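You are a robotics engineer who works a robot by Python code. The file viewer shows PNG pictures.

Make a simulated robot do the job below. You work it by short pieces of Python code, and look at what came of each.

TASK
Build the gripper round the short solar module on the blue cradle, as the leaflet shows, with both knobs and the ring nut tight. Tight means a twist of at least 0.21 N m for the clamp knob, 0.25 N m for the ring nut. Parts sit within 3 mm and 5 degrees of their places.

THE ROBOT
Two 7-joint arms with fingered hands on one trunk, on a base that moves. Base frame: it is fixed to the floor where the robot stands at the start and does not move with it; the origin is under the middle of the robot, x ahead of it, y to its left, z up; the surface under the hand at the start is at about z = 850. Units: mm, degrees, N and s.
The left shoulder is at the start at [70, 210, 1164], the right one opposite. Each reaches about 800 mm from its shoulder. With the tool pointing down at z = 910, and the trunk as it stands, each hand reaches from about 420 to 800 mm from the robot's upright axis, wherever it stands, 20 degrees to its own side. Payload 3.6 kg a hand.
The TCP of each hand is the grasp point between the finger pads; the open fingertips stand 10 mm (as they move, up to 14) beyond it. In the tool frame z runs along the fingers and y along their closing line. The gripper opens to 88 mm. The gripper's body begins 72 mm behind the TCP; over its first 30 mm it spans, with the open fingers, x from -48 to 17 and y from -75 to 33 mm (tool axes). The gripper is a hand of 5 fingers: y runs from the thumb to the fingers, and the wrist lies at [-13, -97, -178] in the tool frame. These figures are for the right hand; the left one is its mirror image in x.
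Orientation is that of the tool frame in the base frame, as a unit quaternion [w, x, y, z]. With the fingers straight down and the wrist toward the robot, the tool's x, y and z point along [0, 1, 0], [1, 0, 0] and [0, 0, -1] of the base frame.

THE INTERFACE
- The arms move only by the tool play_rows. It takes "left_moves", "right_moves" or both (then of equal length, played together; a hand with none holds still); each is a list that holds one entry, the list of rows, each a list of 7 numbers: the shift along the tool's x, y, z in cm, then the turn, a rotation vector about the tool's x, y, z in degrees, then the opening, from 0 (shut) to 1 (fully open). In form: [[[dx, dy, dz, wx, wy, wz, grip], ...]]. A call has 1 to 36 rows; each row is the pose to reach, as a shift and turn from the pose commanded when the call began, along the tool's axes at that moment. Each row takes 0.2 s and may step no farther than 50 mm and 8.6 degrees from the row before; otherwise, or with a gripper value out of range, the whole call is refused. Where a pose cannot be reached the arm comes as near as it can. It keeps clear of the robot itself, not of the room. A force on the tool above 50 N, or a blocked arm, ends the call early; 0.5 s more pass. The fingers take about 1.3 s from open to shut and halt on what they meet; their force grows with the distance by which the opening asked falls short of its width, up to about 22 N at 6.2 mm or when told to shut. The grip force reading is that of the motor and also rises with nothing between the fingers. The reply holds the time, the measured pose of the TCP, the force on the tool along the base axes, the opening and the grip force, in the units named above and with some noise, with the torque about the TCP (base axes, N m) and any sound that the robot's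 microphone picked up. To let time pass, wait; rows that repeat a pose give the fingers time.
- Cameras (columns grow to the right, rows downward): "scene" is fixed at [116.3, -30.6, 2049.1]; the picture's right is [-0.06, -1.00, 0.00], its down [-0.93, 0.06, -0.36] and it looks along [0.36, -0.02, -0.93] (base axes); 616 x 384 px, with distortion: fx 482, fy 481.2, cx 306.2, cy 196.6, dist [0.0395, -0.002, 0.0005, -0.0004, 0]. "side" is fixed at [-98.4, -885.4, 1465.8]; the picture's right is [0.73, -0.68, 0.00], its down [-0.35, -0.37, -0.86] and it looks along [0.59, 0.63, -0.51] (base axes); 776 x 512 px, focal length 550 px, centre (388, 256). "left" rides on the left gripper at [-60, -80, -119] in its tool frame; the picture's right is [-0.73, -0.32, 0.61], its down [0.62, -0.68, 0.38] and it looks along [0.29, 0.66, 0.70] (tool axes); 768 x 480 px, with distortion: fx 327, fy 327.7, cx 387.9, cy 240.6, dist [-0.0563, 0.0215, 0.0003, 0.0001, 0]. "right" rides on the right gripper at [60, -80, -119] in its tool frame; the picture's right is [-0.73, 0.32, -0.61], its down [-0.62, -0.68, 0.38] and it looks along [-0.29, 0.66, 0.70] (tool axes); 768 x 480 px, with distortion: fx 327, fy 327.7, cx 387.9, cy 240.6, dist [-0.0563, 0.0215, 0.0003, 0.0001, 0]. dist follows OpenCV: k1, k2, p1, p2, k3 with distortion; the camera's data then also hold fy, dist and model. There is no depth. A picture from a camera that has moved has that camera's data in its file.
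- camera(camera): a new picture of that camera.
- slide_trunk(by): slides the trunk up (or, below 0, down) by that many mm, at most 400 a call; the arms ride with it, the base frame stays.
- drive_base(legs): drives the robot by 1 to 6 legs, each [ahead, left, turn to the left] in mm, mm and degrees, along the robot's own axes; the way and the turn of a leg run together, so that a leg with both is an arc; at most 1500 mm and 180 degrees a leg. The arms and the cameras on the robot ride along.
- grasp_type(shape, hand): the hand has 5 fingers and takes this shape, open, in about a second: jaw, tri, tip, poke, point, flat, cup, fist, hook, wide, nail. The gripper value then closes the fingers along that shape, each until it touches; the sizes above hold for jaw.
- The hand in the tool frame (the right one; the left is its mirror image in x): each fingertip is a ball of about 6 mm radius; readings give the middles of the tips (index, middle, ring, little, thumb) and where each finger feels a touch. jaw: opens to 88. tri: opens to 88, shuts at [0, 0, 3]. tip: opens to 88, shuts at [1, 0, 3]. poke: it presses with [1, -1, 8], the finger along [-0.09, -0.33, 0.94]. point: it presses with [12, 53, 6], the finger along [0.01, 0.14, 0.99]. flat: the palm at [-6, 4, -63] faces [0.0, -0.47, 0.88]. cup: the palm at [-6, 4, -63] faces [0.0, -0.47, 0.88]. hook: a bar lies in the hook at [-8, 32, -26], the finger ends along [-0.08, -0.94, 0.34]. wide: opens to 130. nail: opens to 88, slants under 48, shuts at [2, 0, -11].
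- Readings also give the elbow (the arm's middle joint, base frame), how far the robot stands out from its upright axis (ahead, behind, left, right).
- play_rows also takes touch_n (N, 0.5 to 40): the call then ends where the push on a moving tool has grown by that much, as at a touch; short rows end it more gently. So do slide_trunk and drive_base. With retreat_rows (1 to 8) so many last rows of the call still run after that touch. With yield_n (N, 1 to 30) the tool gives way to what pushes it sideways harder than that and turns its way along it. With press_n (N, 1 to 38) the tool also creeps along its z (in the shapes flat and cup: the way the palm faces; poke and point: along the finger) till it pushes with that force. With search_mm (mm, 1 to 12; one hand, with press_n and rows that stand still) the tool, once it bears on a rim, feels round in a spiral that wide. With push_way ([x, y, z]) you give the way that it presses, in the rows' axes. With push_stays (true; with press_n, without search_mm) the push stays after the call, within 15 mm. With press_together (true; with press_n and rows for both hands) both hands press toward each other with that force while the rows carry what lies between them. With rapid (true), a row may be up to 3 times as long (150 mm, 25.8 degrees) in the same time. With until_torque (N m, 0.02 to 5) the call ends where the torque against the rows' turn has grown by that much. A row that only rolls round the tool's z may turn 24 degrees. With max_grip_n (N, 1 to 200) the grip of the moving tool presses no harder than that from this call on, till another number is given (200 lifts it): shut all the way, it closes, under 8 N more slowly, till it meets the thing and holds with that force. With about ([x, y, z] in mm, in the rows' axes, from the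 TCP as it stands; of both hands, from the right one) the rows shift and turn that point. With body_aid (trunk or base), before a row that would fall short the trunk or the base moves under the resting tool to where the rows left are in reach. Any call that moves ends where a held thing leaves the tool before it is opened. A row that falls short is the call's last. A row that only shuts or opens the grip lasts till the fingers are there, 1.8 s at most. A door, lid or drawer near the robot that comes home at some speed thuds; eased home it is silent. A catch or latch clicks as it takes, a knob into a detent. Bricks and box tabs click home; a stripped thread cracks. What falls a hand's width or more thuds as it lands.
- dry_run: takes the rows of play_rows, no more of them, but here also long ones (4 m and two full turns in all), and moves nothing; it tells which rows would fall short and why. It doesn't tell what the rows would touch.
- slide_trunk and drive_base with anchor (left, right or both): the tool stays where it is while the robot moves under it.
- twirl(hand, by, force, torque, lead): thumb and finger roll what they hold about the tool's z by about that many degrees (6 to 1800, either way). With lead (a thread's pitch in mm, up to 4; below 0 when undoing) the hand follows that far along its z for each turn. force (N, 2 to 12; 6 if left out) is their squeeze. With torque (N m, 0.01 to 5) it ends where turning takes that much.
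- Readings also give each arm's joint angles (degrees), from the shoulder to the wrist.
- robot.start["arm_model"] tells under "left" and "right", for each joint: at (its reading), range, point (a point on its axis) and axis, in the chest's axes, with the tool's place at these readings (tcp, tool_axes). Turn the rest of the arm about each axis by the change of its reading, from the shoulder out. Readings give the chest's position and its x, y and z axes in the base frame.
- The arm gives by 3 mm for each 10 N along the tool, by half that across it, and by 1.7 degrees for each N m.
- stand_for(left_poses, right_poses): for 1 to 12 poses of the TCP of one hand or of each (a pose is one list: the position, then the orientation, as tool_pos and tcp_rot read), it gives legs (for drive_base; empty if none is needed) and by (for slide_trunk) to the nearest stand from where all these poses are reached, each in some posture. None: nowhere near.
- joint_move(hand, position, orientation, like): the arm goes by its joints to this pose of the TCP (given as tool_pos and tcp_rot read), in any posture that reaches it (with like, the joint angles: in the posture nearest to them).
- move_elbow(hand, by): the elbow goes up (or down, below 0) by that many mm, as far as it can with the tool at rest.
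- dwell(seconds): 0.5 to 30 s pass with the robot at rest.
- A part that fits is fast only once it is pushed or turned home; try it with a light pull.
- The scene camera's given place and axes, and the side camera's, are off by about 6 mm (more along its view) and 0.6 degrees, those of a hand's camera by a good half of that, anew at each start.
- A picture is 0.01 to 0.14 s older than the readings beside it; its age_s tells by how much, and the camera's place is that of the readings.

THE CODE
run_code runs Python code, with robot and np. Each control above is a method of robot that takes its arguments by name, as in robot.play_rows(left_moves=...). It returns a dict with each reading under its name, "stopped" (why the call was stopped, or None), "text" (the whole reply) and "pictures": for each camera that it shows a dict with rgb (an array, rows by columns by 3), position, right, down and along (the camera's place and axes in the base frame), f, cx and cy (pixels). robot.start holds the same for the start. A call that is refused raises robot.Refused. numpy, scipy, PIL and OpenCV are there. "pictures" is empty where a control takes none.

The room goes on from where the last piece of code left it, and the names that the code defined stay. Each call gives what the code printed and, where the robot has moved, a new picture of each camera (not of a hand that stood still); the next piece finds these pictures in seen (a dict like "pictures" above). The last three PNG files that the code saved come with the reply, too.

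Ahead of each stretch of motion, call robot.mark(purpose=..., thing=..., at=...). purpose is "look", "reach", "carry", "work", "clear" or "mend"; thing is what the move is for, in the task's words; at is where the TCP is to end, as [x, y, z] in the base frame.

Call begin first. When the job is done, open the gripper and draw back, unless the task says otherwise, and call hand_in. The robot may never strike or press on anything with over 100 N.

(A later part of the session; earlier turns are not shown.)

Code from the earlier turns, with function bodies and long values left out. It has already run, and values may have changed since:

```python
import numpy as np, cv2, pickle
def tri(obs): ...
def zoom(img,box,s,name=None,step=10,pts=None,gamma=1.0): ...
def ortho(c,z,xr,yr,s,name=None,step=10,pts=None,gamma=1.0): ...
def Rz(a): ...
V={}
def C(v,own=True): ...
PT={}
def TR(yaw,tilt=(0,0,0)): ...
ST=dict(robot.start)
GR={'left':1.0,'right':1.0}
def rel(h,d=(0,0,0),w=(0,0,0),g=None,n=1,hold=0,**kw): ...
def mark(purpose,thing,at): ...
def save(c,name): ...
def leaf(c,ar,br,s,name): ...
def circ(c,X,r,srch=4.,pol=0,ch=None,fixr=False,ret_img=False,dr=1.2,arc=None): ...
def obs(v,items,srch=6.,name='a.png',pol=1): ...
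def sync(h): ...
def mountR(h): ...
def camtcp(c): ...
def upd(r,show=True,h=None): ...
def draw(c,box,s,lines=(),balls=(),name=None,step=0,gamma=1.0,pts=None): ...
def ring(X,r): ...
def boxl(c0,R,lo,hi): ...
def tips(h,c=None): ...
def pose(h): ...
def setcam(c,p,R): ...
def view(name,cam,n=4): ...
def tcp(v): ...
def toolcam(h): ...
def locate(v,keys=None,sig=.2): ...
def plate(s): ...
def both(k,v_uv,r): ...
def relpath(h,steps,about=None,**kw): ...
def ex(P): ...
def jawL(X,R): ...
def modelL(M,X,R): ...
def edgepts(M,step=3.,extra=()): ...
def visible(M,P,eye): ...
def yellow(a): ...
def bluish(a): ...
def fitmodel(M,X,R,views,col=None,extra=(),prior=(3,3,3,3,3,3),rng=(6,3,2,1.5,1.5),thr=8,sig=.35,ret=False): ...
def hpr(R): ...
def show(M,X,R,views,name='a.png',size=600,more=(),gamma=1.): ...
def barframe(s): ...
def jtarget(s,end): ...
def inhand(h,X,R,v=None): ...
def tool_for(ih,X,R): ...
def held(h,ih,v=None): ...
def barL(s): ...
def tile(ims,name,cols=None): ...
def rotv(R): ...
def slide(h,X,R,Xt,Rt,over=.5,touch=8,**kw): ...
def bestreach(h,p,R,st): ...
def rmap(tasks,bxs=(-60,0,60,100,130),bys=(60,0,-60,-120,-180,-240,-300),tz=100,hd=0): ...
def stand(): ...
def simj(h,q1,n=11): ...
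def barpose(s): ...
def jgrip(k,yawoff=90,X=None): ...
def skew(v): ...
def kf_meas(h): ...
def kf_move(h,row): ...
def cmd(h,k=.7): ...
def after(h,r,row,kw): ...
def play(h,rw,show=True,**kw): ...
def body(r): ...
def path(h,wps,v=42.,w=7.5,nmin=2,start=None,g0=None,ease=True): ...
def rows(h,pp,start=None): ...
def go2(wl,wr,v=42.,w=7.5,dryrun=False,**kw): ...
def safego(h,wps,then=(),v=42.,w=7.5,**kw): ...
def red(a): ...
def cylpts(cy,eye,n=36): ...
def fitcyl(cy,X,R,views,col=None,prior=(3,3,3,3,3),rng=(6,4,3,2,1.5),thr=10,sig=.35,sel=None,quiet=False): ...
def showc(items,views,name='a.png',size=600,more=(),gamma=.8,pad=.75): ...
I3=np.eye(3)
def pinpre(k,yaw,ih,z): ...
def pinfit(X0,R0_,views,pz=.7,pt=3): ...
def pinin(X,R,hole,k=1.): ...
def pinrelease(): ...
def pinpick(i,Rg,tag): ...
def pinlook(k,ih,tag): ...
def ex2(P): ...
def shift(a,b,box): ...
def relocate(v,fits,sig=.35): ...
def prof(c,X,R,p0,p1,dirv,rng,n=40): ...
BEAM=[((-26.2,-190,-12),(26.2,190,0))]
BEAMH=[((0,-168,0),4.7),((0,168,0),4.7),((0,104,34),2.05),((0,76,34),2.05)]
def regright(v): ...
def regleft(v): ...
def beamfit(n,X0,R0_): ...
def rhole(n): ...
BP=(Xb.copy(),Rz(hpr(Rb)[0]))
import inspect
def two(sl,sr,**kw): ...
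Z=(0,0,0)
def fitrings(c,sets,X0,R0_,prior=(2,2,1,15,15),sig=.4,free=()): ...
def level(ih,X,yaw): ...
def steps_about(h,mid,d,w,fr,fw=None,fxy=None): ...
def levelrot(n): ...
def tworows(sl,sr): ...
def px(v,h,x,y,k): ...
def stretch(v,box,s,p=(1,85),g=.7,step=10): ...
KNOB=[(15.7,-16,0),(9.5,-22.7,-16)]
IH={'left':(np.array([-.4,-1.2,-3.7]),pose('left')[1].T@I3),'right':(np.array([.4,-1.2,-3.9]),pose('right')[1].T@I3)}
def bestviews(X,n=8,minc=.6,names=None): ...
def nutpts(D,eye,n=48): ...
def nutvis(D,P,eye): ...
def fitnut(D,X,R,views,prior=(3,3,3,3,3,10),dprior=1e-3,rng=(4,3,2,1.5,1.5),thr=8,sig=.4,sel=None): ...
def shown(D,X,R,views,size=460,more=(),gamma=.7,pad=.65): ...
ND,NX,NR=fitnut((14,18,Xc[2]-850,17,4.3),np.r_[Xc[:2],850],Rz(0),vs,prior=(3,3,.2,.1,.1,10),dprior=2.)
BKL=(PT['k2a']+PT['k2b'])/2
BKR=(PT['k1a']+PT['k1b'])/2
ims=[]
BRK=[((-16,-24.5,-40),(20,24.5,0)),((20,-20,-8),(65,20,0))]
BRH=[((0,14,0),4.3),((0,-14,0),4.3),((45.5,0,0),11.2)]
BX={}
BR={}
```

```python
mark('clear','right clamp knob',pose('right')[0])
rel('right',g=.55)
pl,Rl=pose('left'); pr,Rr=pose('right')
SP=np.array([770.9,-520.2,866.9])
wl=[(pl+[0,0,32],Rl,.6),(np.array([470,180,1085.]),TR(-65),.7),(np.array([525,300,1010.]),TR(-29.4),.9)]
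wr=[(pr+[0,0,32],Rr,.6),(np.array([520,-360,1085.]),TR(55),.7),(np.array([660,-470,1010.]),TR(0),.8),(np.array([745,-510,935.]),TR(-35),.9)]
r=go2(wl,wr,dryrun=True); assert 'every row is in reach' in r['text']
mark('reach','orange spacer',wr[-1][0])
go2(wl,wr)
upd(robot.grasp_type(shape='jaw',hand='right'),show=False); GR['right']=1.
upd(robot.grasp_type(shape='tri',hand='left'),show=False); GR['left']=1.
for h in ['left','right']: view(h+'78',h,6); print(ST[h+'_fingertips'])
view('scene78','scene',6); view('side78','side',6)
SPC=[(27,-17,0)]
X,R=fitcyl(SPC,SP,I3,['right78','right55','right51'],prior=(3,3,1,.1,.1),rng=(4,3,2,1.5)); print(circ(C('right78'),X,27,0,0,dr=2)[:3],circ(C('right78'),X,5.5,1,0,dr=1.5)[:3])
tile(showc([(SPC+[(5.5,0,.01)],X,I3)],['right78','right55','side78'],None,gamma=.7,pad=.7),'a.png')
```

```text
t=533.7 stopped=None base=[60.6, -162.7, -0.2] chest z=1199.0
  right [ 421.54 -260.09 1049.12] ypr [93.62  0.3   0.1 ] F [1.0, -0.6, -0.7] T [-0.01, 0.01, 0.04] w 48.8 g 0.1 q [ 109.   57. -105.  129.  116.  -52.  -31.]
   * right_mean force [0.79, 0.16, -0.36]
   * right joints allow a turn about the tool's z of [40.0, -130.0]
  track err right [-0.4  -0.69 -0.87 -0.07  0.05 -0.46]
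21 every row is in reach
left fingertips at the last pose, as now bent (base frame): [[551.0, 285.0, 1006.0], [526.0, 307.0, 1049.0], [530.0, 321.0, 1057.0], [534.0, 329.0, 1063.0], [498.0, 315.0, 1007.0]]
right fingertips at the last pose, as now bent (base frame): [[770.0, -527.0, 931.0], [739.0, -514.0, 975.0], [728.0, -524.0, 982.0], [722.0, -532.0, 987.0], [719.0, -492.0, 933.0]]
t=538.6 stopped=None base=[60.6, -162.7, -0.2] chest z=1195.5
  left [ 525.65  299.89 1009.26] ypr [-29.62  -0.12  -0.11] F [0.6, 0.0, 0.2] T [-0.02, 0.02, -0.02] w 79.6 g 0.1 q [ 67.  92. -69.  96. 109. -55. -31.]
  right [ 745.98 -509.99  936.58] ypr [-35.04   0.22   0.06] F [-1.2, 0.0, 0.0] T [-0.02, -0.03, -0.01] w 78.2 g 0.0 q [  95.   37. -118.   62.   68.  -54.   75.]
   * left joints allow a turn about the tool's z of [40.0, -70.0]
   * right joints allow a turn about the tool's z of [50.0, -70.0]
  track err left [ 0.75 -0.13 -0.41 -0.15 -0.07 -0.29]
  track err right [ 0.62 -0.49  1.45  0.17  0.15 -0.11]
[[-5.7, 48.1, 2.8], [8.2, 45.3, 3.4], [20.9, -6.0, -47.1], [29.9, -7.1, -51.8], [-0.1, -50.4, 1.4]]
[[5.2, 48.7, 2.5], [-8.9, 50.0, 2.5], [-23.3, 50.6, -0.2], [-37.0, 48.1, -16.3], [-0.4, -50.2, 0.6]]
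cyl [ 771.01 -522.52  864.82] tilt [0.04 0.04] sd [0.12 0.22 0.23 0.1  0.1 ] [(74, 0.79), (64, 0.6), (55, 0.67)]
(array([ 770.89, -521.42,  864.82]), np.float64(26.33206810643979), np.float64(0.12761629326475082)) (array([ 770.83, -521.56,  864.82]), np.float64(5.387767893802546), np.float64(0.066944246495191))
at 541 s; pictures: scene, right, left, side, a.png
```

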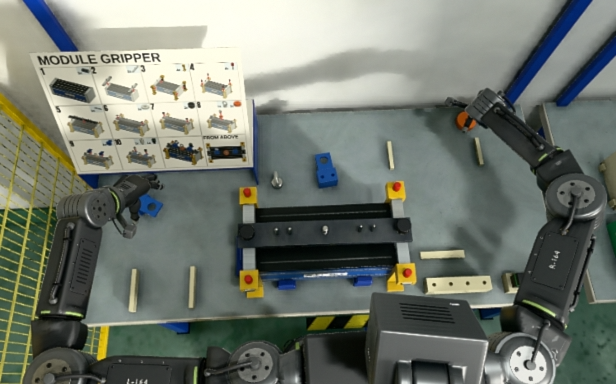

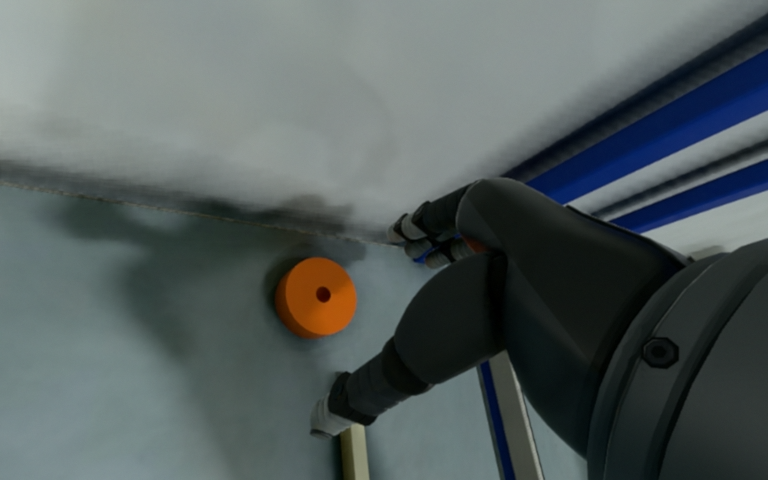

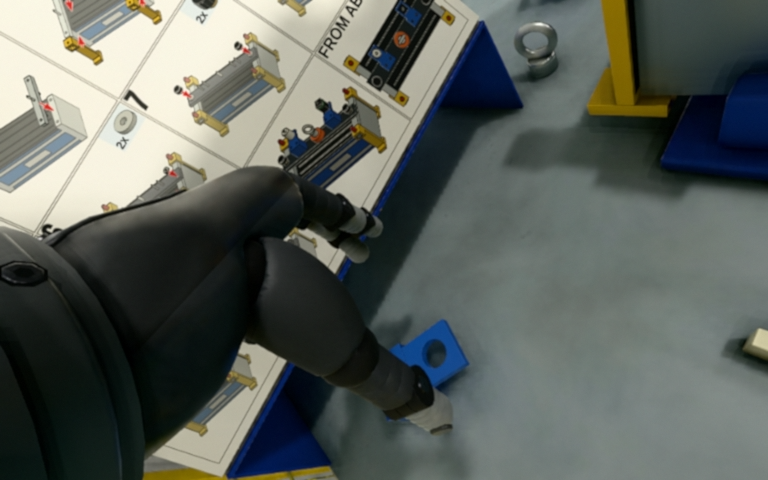

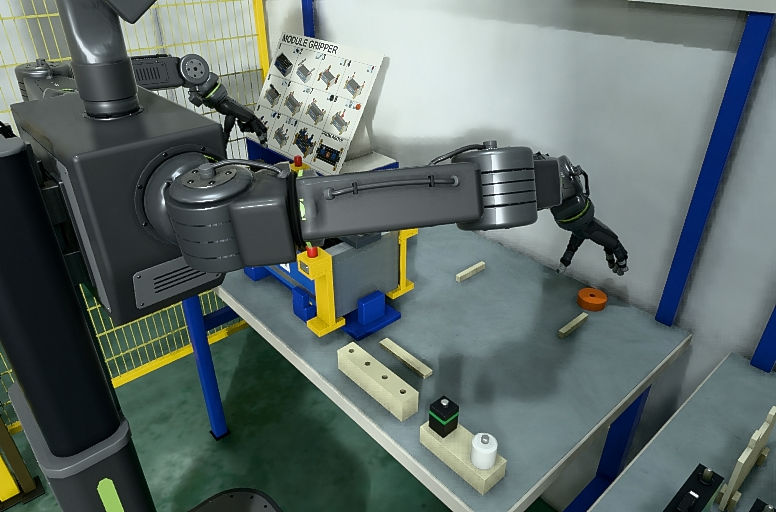

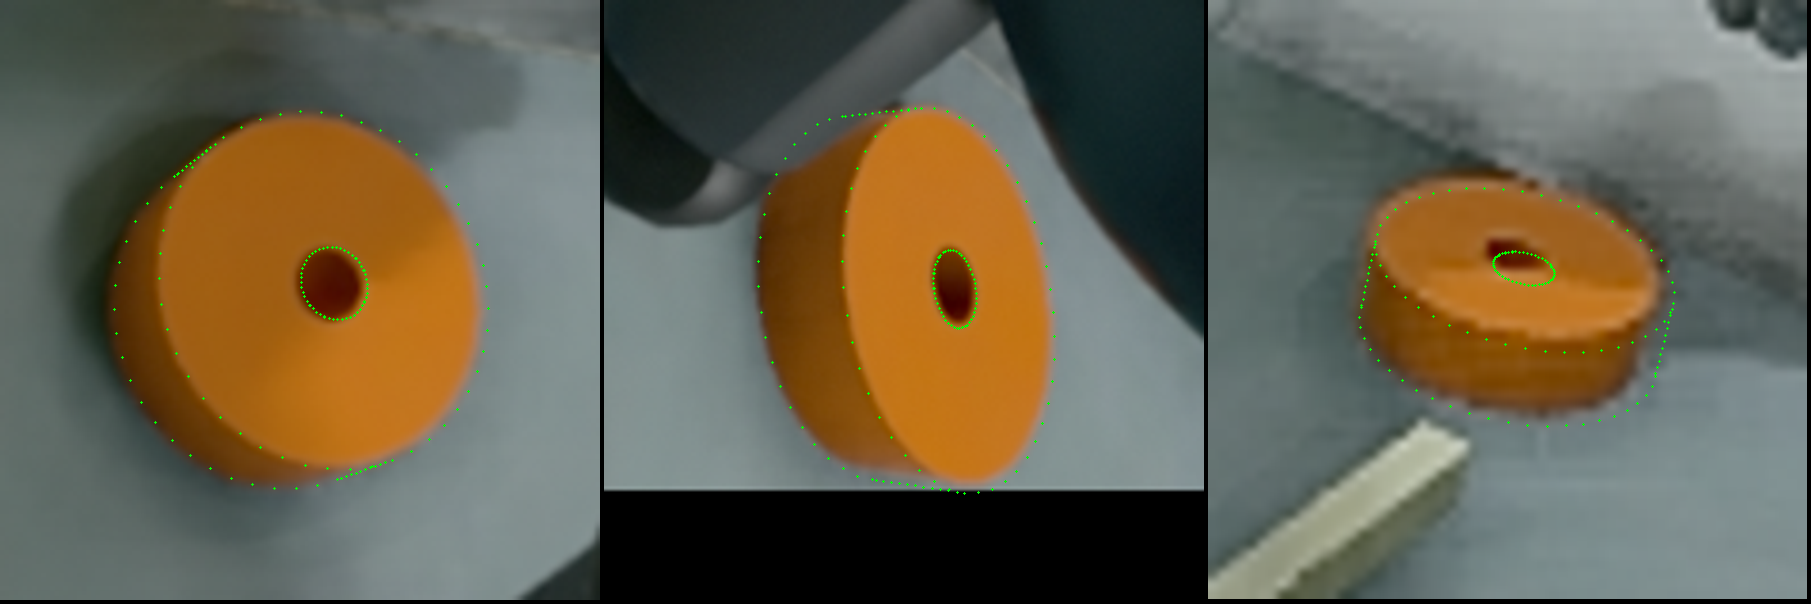

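```python
SPC=[(26,-17,0)]; SPH=SPC+[(5.35,0,.01)]
X,R=fitcyl(SPC,SP,I3,['right78'],prior=(3,3,.3,.1,.1),rng=(4,3,2,1.5))
Rg=TR(-35); g=np.r_[X[:2],862.6]-Rg@np.array([-3,-.8,0])
mark('reach','orange spacer',g)
safego('right',[(g+[-3,1,28],Rg,.76),(g,Rg,.75)],v=28,touch_n=8)
view('right79','right',6)
X,R=fitcyl(SPC,X,I3,['right79'],prior=(3,3,.6,.1,.1),rng=(5,3,2,1.5)); p,Rt=tcp('right79'); print(Rt.T@(X-p),ST['right_fingertips']); SP=X
tile(showc([(SPH,X,I3)],['right79'],None,gamma=.7,pad=.9,size=800),'a.png')
```

```text
cyl [ 770.29 -520.3   866.92] tilt [-0. -0.] sd [0.12 0.17 0.26 0.1  0.1 ] [(74, 0.2)]
t=544.2 stopped=None base=[60.6, -162.7, -0.2] chest z=1197.1
  right [ 772.77 -517.24  862.09] ypr [-35.06   0.21   0.11] F [0.3, -0.4, -0.2] T [0.03, 0.03, 0.02] w 65.8 g 0.1 q [  82.   26. -116.   37.   74.  -44.   65.]
   * right joints allow a turn about the tool's z of [10.0, -30.0]
  track err right [ 0.28  1.04 -0.23  0.24  0.14 -0.08]
cyl [ 769.55 -520.33  867.09] tilt [-0.  0.] sd [0.22 0.35 0.51 0.1  0.1 ] [(42, 0.23)]
[-4.37 -0.88 -5.  ] [[5.2, 39.6, 4.5], [-9.0, 38.8, 3.3], [-22.9, 39.8, -0.1], [-35.6, 38.6, -11.7], [-0.1, -39.5, 1.8]]
at 544 s; pictures: scene, right, side, a.png
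```

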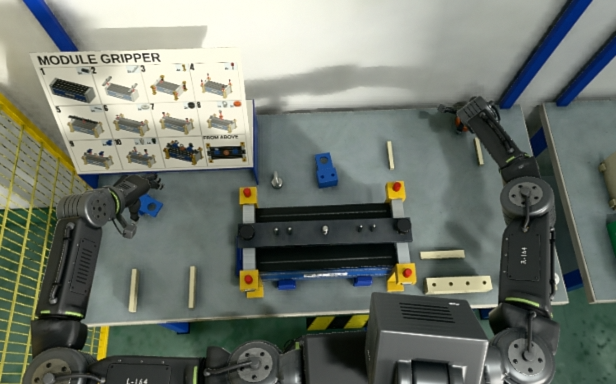

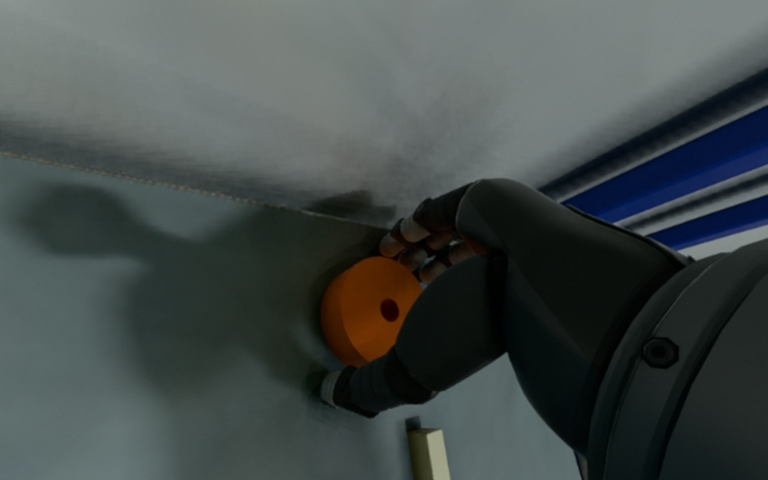

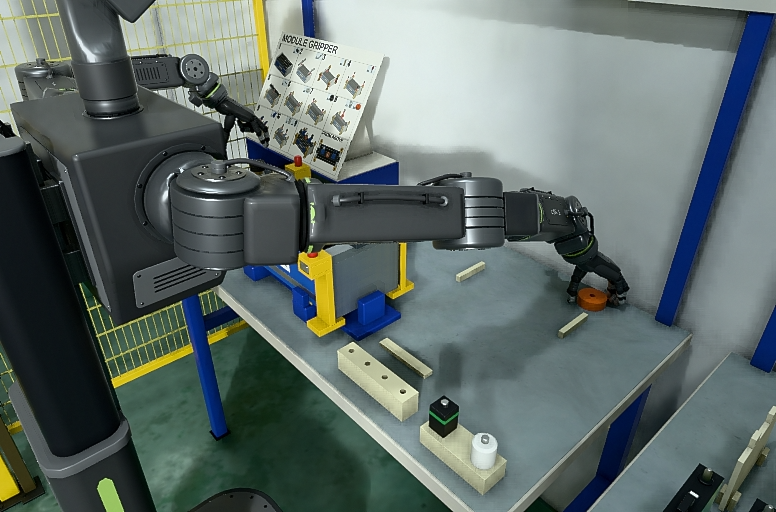

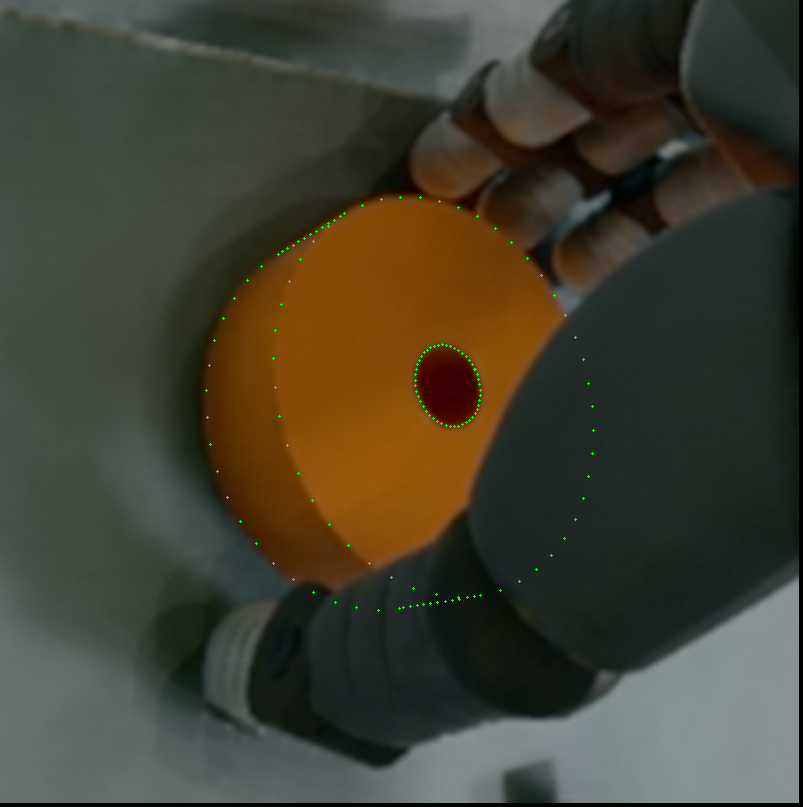

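```python
h='right'; d=pose(h)[1]@np.array([-1.3,0,-.3])
relpath(h,[(d,Z,.68),(d,Z,0.),(d,Z,0.)],max_grip_n=12)
view('right80','right',4)
X,R=fitcyl(SPC,SP,I3,['right80'],prior=(3,3,.6,1,1),rng=(5,3,2,1.5)); p,Rt=tcp('right80'); print(Rt.T@(X-p),ST['right_fingertips'])
assert ST['right_grasp_force']>6 and ST['right_width']>35
IH[h]=inhand(h,X,R,'right80')
SC=np.array([424.1,-93.6,1057.6])
p1,R1=level(IH[h],SC+[0,0,17+14],25); p0,R0_=pose(h)
mark('carry','orange spacer',p1)
safego(h,[(p0+[-5,2,35],R0_),(np.array([660,-400,1040.]),TR(-12)),(p1+[70,-90,14],TR(15)),(p1,R1)],then=[(p1-[0,0,44],R1)],v=40,w=7)
view('right81','right',8); view('side81','side',6)
X,R=held(h,IH[h],'right81'); X,R=fitcyl(SPC,X,R,['right81'],prior=(1,1,1,4,4),rng=(4,3,2,1.5)); p,Rt=tcp('right81'); print(Rt.T@(X-p))
tile(showc([(SPH,X,R),([(5,-30,0)],SC,I3)],['right81','side81'],None,gamma=.7,pad=.7,size=900),'a.png')
```

```text
t=546.5 stopped=None base=[60.6, -162.7, -0.2] chest z=1197.1
  right [ 772.82 -518.61  861.01] ypr [-35.07   0.16   0.1 ] F [-0.8, 0.5, 0.2] T [0.0, -0.01, 0.01] w 41.8 g 12.2 q [  82.   26. -116.   37.   74.  -44.   65.]
   * right_mean force [0.19, -0.12, 0.16]
   * right_touch [[4.4, 21.2, 2.8], [-9.1, 22.1, 2.6], None, None, [-0.4, -26.6, 3.5]]
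   * right joints allow a turn about the tool's z of [10.0, -30.0]
  track err right [ 1.05  0.34 -1.36  0.14  0.07 -0.08]
cyl [ 769.17 -519.51  867.12] tilt [-0.17  0.24] sd [0.28 0.42 0.57 0.63 0.68] [(39, 0.15)]
[-2.83 -2.48 -6.11] [[5.9, 26.4, 2.9], [-10.4, 25.5, 2.8], [-23.0, 20.8, 0.1], [-36.7, 22.3, -9.1], [1.0, -30.6, 3.2]]
t=551.1 stopped=None base=[60.6, -162.7, -0.2] chest z=1200.0
  right [ 423.2   -90.82 1081.3 ] ypr [25.12  0.    0.14] F [0.4, -0.6, -1.2] T [-0.03, 0.03, -0.02] w 39.5 g 11.7 q [ 122.   13. -102.  128.   73.  -68.   97.]
   * right_touch [[4.8, 20.6, 2.6], [-8.4, 20.6, 4.3], [-19.8, 14.8, 0.0], None, [0.3, -28.0, 3.3]]
   * right joints allow a turn about the tool's z of [70.0, -140.0]
  track err right [-1.49 -0.79 -1.17 -0.15 -0.14  0.1 ]
cyl [ 421.13  -95.24 1086.94] tilt [ 0.8  -1.06] sd [0.45 0.16 0.83 0.89 1.52] [(34, 0.14)]
[-3.12 -3.75 -5.65]
at 551 s; pictures: scene, right, side, a.png
```

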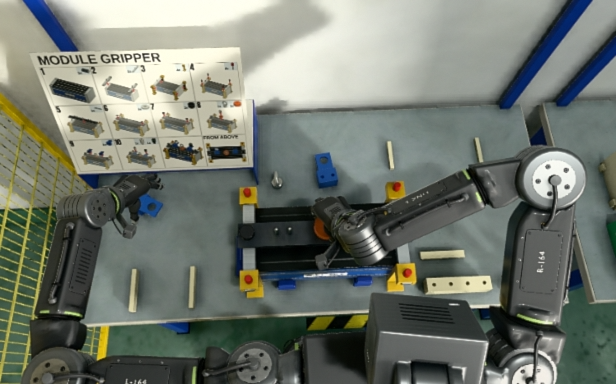

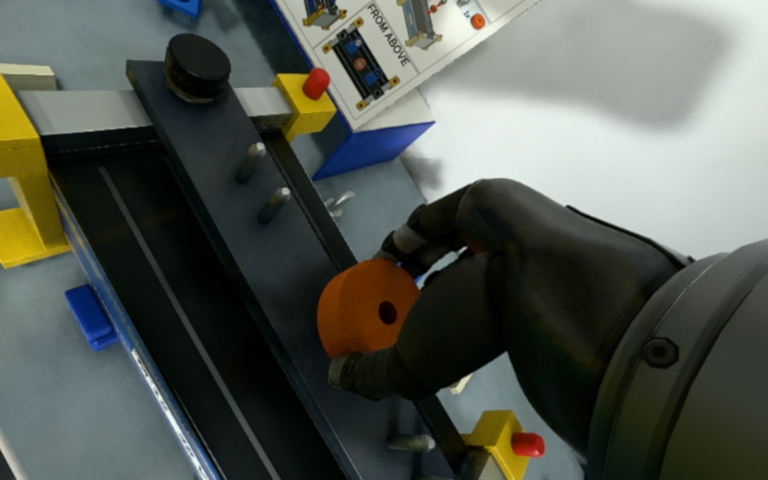

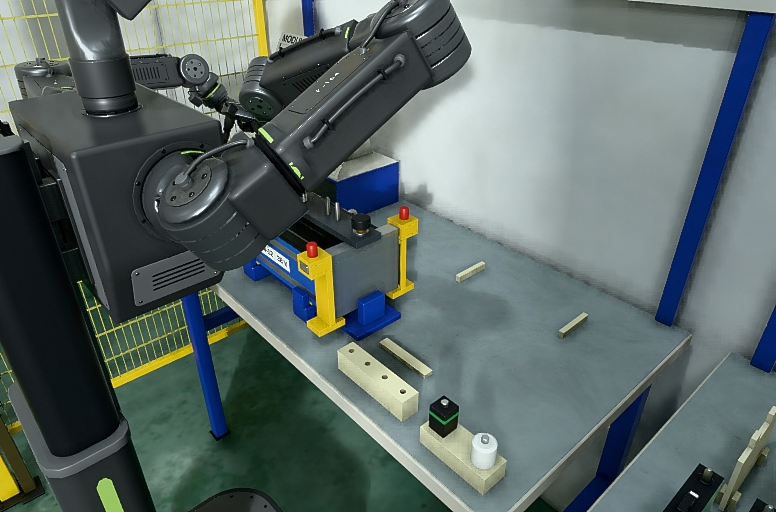

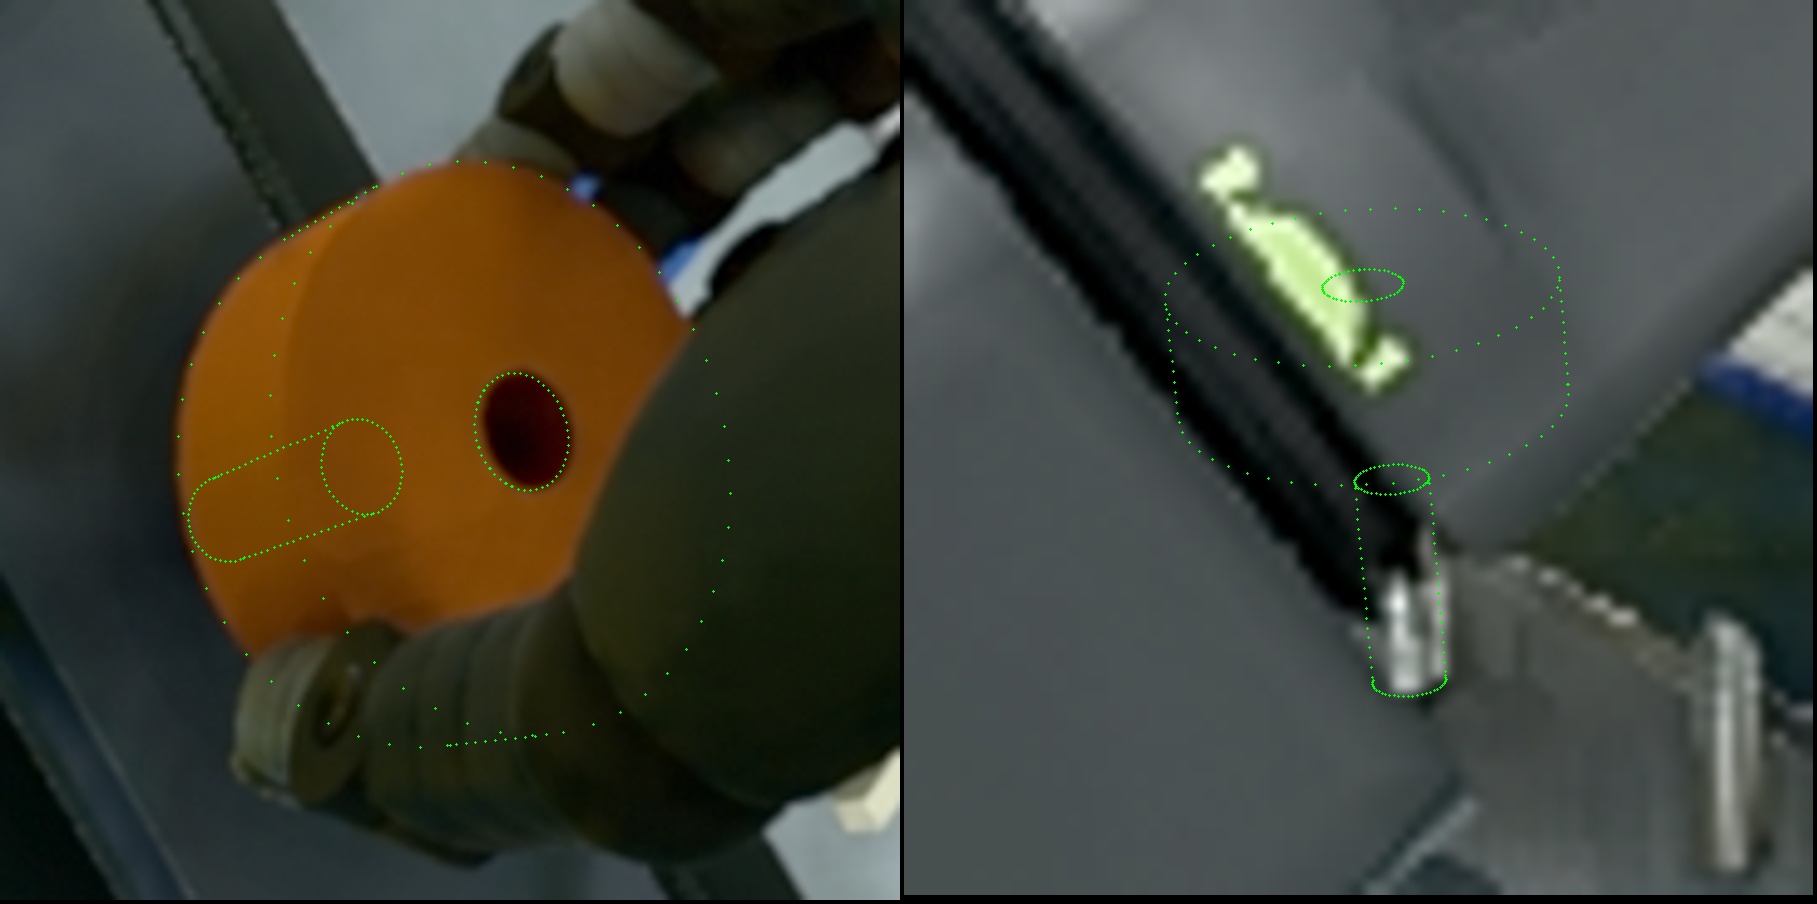

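```python
view('right81','right',14)
c=C('right81'); a=np.asarray(c['rgb'],float)
im1=zoom(np.clip((a[...,:1].repeat(3,2)-60)/70,0,1)*255,(310,250,430,370),7.5,step=10)
PINC=[(3.9,0,28),(2.05,33.9,34)]
bp=lambda y,z=0: BP[0]+BP[1]@np.array([0,y,z])
ims=[]
for y in(104,76,-76):
    ims+=showc([(PINC,bp(y),I3)],['right81'],None,size=450,gamma=.6,pad=.6)
im1.save('a.png'); tile(ims+showc([(KNOB,bp(168,28),I3),([(13,-4,0)],bp(168,4),I3)],['right81'],None,size=450,gamma=.6,pad=.6),'b.png')
```

```text
at 551 s; pictures: a.png, b.png
```

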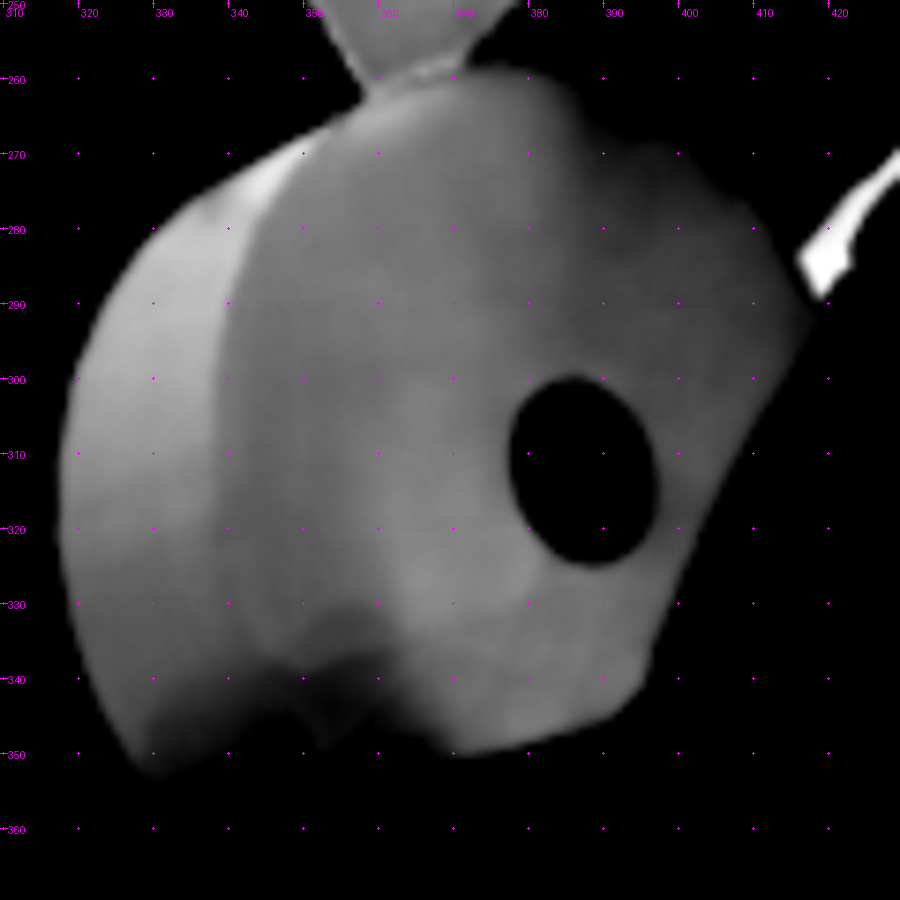

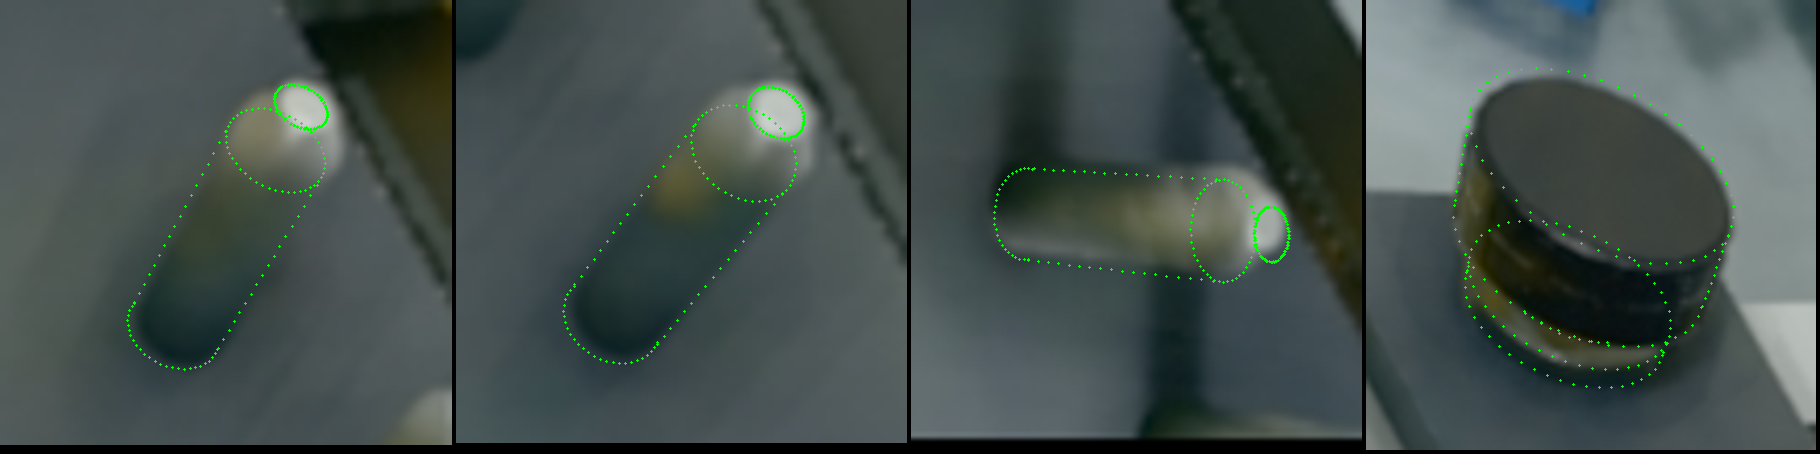

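```python
KS=[(26,0,[(351,269),(344,278),(339.7,290),(338.2,303),(338.3,318),(374,258),(383,259.3),(400,268),(410,277)]),
(26,-17,[(335,276.5),(328,283),(322,293),(318.2,305),(317.2,317),(318.5,330),(321.8,342),(326.7,351)]),
(5.35,0,[(386,299.6),(380,302.5),(377.5,310),(379,318.5),(383.5,323.6),(389,325.2),(395,322),(397.3,314),(395.5,306),(391.5,301.3)])]
X,R=held(h,IH[h],'right81'); X,R=fitrings(C('right81'),KS,X,I3,prior=(2,2,1,5,5),free=(2,)); p,Rt=tcp('right81'); print(Rt.T@(X-p),Rt.T@R[:,2])
bot=X-17*R[:,2]; print('bottom - stud top',bot-SC)
tile(showc([(SPH,X,R)],['right81'],None,gamma=.7,pad=.6,size=800),'a.png')
```

```text
rings [ 421.21  -95.39 1087.75] normal [ 0.04 -0.01  1.  ] dr 0.4990935664069678 sd [0.28 0.08 0.42 0.49 0.52 0.09] rms px 0.3088527567809616
[-3.28 -3.74 -6.45] [-0.02  0.03 -1.  ]
bottom - stud top [-3.5  -1.59 13.16]
at 551 s; pictures: a.png
```

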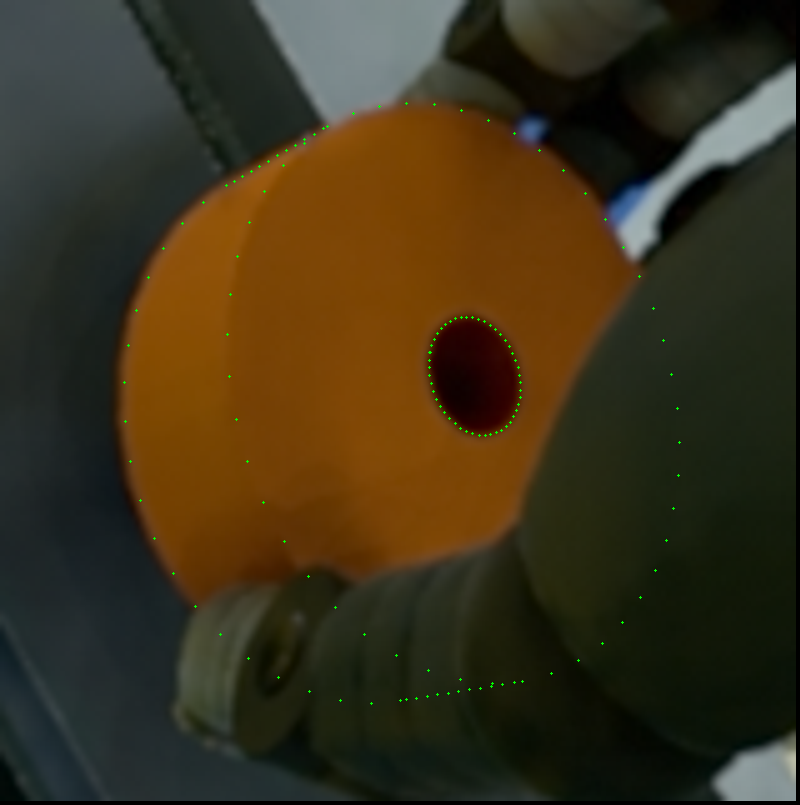

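```python
IH[h]=inhand(h,X,R,'right81')
w=levelrot(R[:,2])*.8; off=(SC-bot)[:2]
S=steps_about(h,bot,np.r_[off,-20],w,[.15,.35,.52,.64,.76,.88,1.],[.5,1,1,1,1,1,1],[.5,1,1,1,1,1,1])
mark('carry','orange spacer',pose(h)[0]+S[-1][0]-[0,0,22])
r=relpath(h,S,touch_n=4)
view('right82','right',8); X,R=held(h,IH[h],'right82'); print(X-17*R[:,2]-SC)
ims=[]
for y in(76,-76): ims+=showc([(PINC,bp(y),I3)],['right82'],None,size=600,gamma=.6,pad=.6)
tile(showc([(SPH,X,R)],['right82'],None,gamma=.7,pad=.6)+ims,'a.png')
```

```text
t=552.9 stopped=None base=[60.6, -162.7, -0.2] chest z=1199.9
  right [ 428.14  -87.87 1060.61] ypr [25.11 -1.41 -0.79] F [-0.7, 0.5, -0.3] T [0.01, -0.01, 0.0] w 40.0 g 11.2 q [ 121.   11. -106.  128.   68.  -67.  101.]
   * right_touch [[4.3, 20.6, 3.7], [-8.4, 20.9, 3.3], [-20.0, 15.6, 0.5], None, [-0.1, -27.9, 3.0]]
   * right joints allow a turn about the tool's z of [60.0, -150.0]
  track err right [ 0.96  0.7  -1.28  0.18 -0.11  0.05]
[ 1.75  1.32 -7.59]
at 553 s; pictures: scene, right, side, a.png
```

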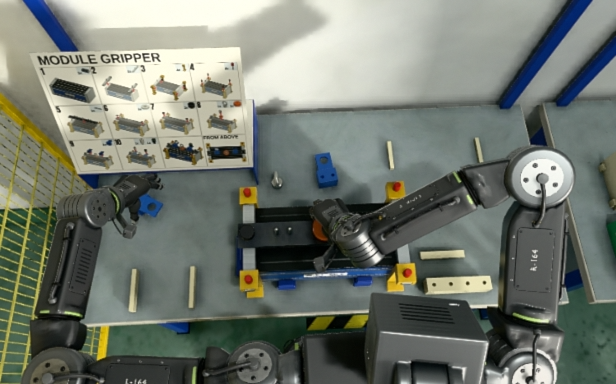

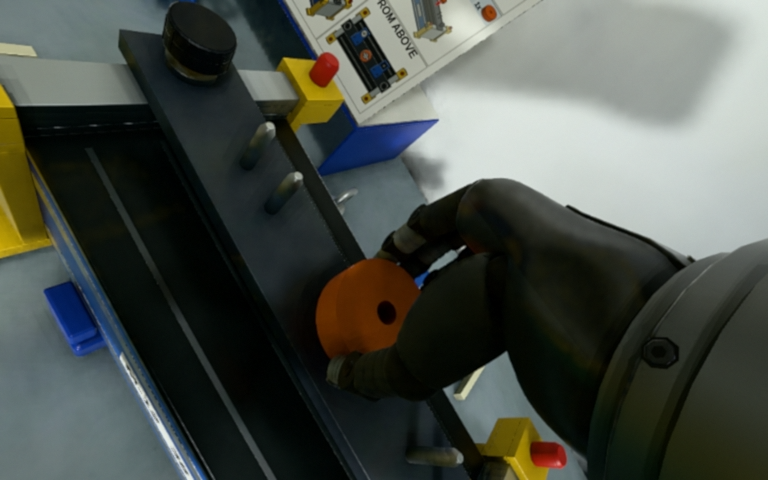

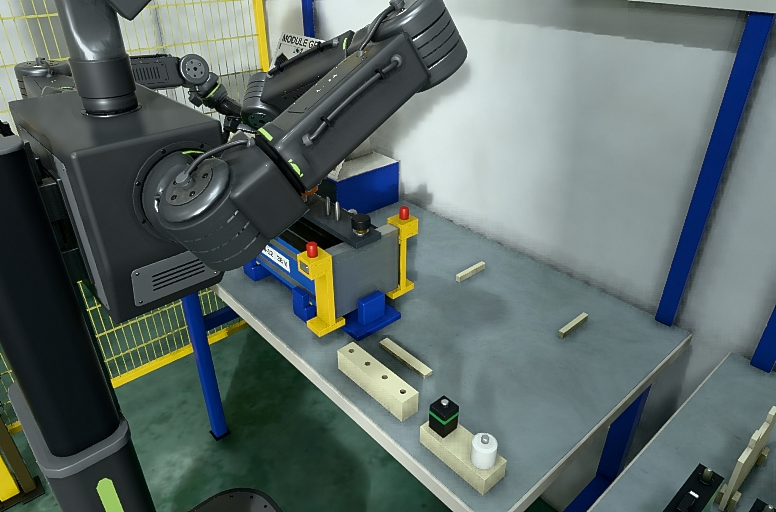

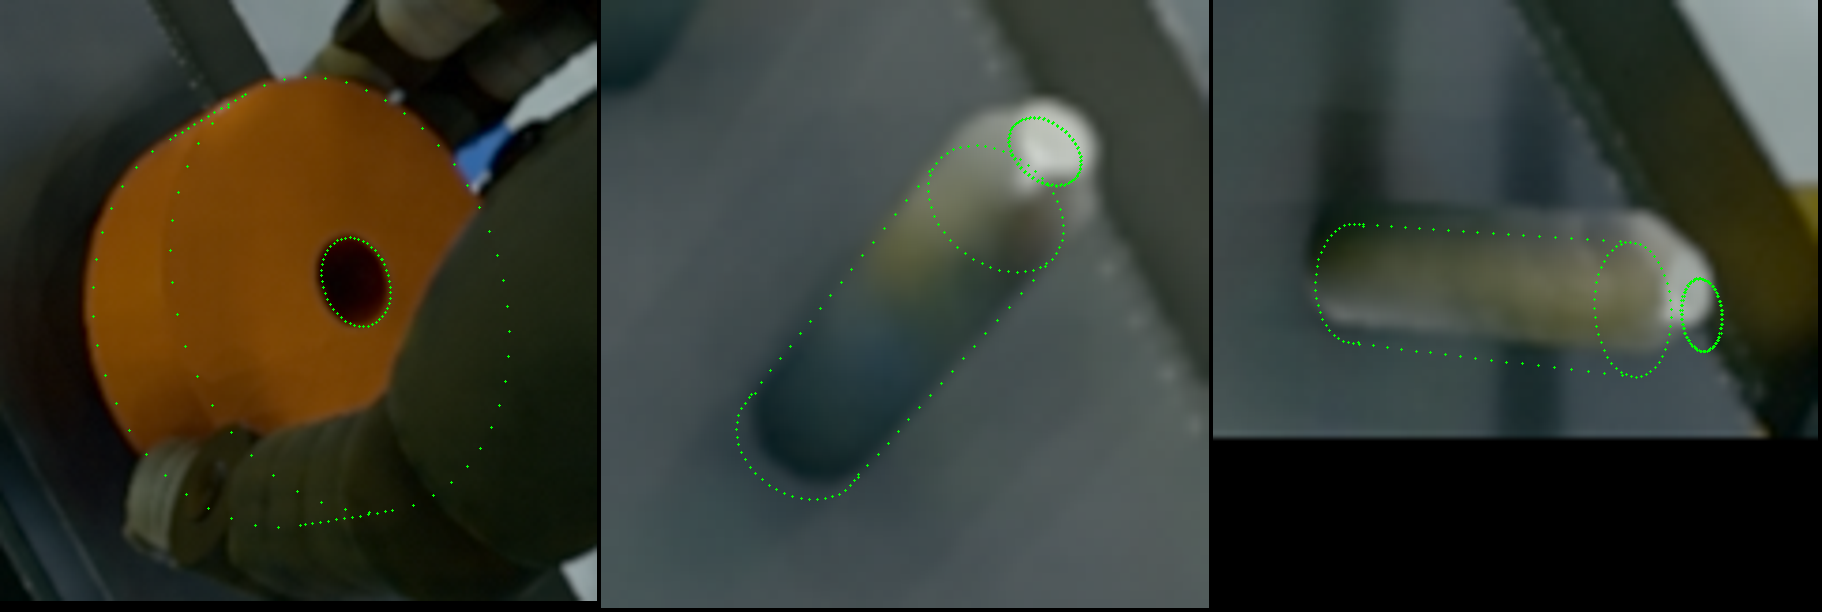

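```python
r=relpath(h,[((-.2,0,-z),Z) for z in(4,9,14,18,21,23,24.5,26)],touch_n=4)
view('right83','right',6); X,R=held(h,IH[h],'right83'); print(X-17*R[:,2]-SC)
tile(showc([(SPH,SC-[0,0,13],I3),([(5,-13,0)],SC,I3)],['right83'],None,gamma=.7,pad=.6,size=800),'a.png')
```

```text
t=555.2 stopped=stopped in row 8 (right hand): the force on the tool changed by as much as was asked; the commanded pose now lies on the row's line, as far along as the tool got base=[60.6, -162.7, -0.2] chest z=1199.9
  right [ 426.22  -88.32 1038.84] ypr [25.14 -1.27 -0.71] F [-0.8, -0.7, 1.5] T [-0.04, 0.04, 0.02] w 40.1 g 12.5 q [ 118.   10. -108.  128.   63.  -68.  103.]
   * right_touch [[3.8, 20.9, 3.4], [-7.1, 21.6, 3.5], [-20.4, 13.9, -0.6], None, [0.6, -27.8, 3.0]]
   * right joints allow a turn about the tool's z of [60.0, -50.0]
   * stopped in row 8 (right hand) the force on the tool changed by as much as was asked; the commanded pose now lies on the row's line, as far along as the tool got
[ -0.2    0.87 -29.35]
at 555 s; pictures: scene, right, side, a.png
```

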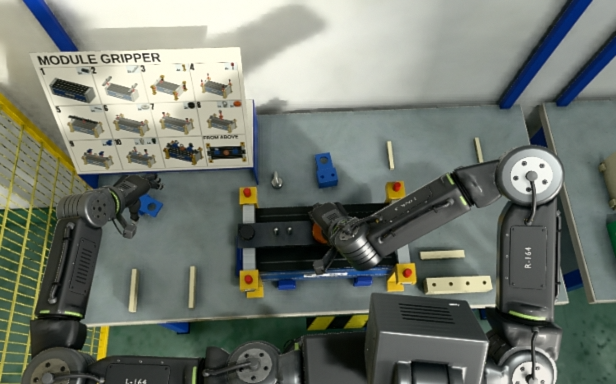

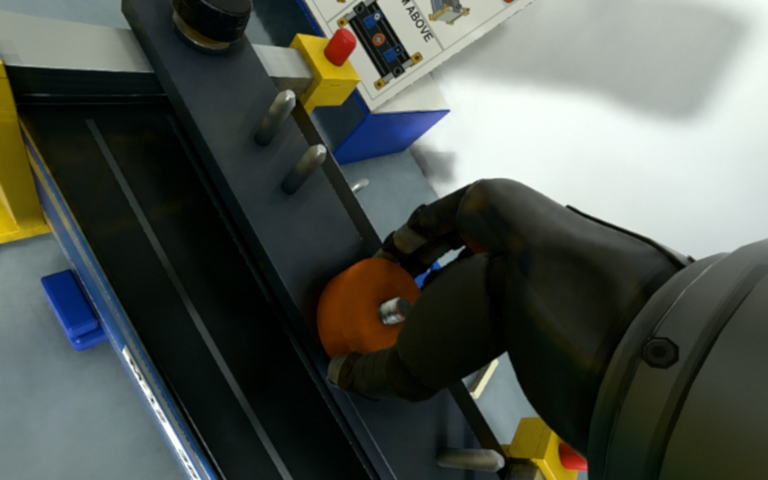

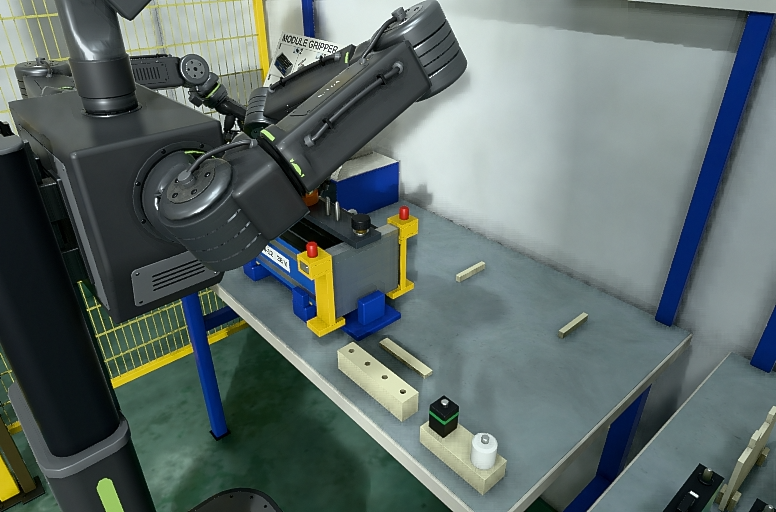

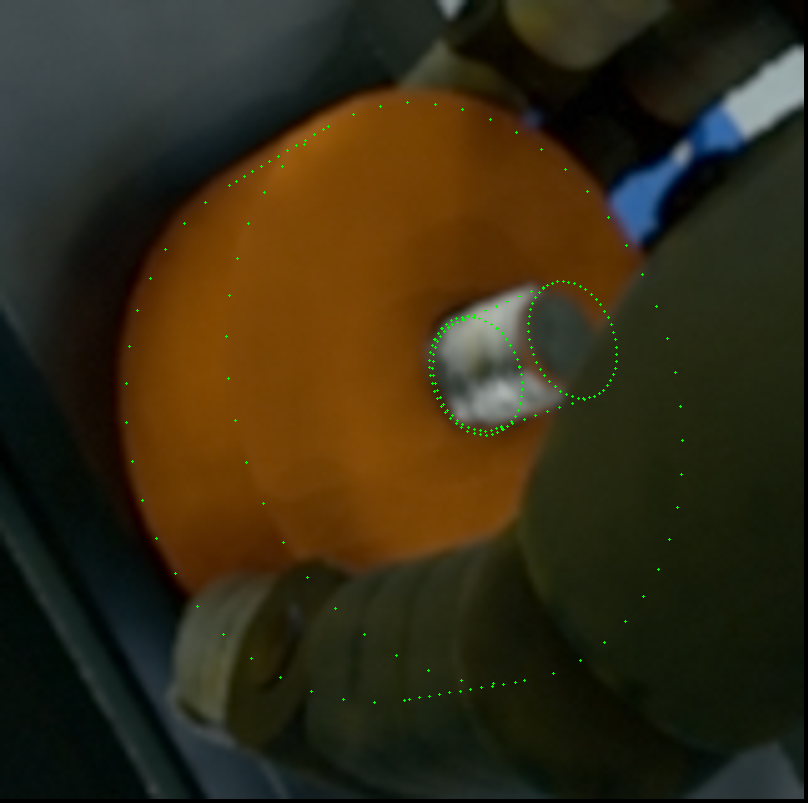

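```python
OBS={'pinR1':bp(-76,34),'pinR2':bp(-104,34),'knobR':bp(-168,28),'stud':SC,'redFR':np.array([518.6,-264,1043]),'redNR':np.array([323.4,-259.6,1043]),'jawFR':np.array([545,-243,1022.]),'modF':np.array([497,-100,1003.]),'modF2':np.array([497,-170,1003.]),'pinL1':bp(76,34),'pinL2':bp(104,34),'knobL':bp(168,28),'redFL':np.array([525.2,73.6,1043]),'redNL':np.array([328.8,74.6,1043])}
def segd(a,b,p):
    t=np.clip((p-a)@(b-a)/((b-a)@(b-a)),0,1); return np.linalg.norm(a+t*(b-a)-p)
def armclear(h,el=None,p=None,R=None):
    if p is None: p,R=pose(h)
    el=np.array(ST[h+'_elbow']) if el is None else el; wr=p+R@np.array([-13 if h=='right' else 13,-97,-178]); sh=np.array(ST['chest position'])+[70,210 if h=='left' else -210,0]
    d={k:min(segd(el,wr,o),segd(sh,el,o)) for k,o in OBS.items()}; k=sorted(d,key=d.get)[:3]; print('elbow',el,'wrist',wr,'axis distance',[(a,round(d[a])) for a in k])
mark('clear','orange spacer',pose(h)[0])
rel(h,g=.74)
p0,R0_=pose(h); RgN=TR(82); gN=np.r_[NX[:2],864.3]-RgN@np.array([-2,-1,0])
mark('reach','ring nut',gN+[0,0,76])
safego(h,[(p0+[0,0,42],R0_,.74),(np.array([560,-25,1075.]),TR(62),.6),(gN+[-4,-2,150],RgN,.55),(gN+[0,0,76],RgN,.55)],then=[(gN,RgN,.55)],v=40)
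armclear(h)
view('right84','right',6)
_,X,R=fitnut(ND,NX,NR,['right84'],prior=(3,3,.3,.1,.1,3))
tile(shown(ND,X,R,['right84'],size=700),'a.png')
```

```text
t=556.4 stopped=None base=[60.6, -162.7, -0.2] chest z=1199.9
  right [ 426.3   -88.09 1038.75] ypr [25.14 -1.41 -0.74] F [-0.3, 0.6, -0.7] T [0.0, 0.0, -0.01] w 66.5 g 0.0 q [ 118.   10. -108.  129.   63.  -68.  103.]
   * right_mean force [0.27, -0.16, 0.17]
   * right joints allow a turn about the tool's z of [60.0, -50.0]
  track err right [ 0.07  0.22  0.36  0.03 -0.14  0.  ]
t=559.9 stopped=None base=[60.6, -162.7, -0.2] chest z=1199.8
  right [617.88  13.04 940.83] ypr [81.75  0.32  0.02] F [0.3, -0.7, 0.9] T [-0.01, -0.01, 0.02] w 48.5 g 0.0 q [ 83.  -7. -95.  49. 107. -50. -34.]
   * right joints allow a turn about the tool's z of [100.0, -10.0]
  track err right [ 1.83 -0.79  0.66 -0.31  0.04 -0.25]
elbow [ 430.  -309.  1161.3] wrist [ 617.03  -83.86 1119.36] axis distance [('knobR', 107), ('redFR', 111), ('pinR2', 117)]
nut [617.61  13.1  849.56] [ 7.43 -0.02  0.07] D [13.91 17.51 36.52 16.99  4.26] sd [0.16 0.13 0.29 0.09 0.1  0.57] [111]
at 560 s; pictures: scene, right, side, a.png
```

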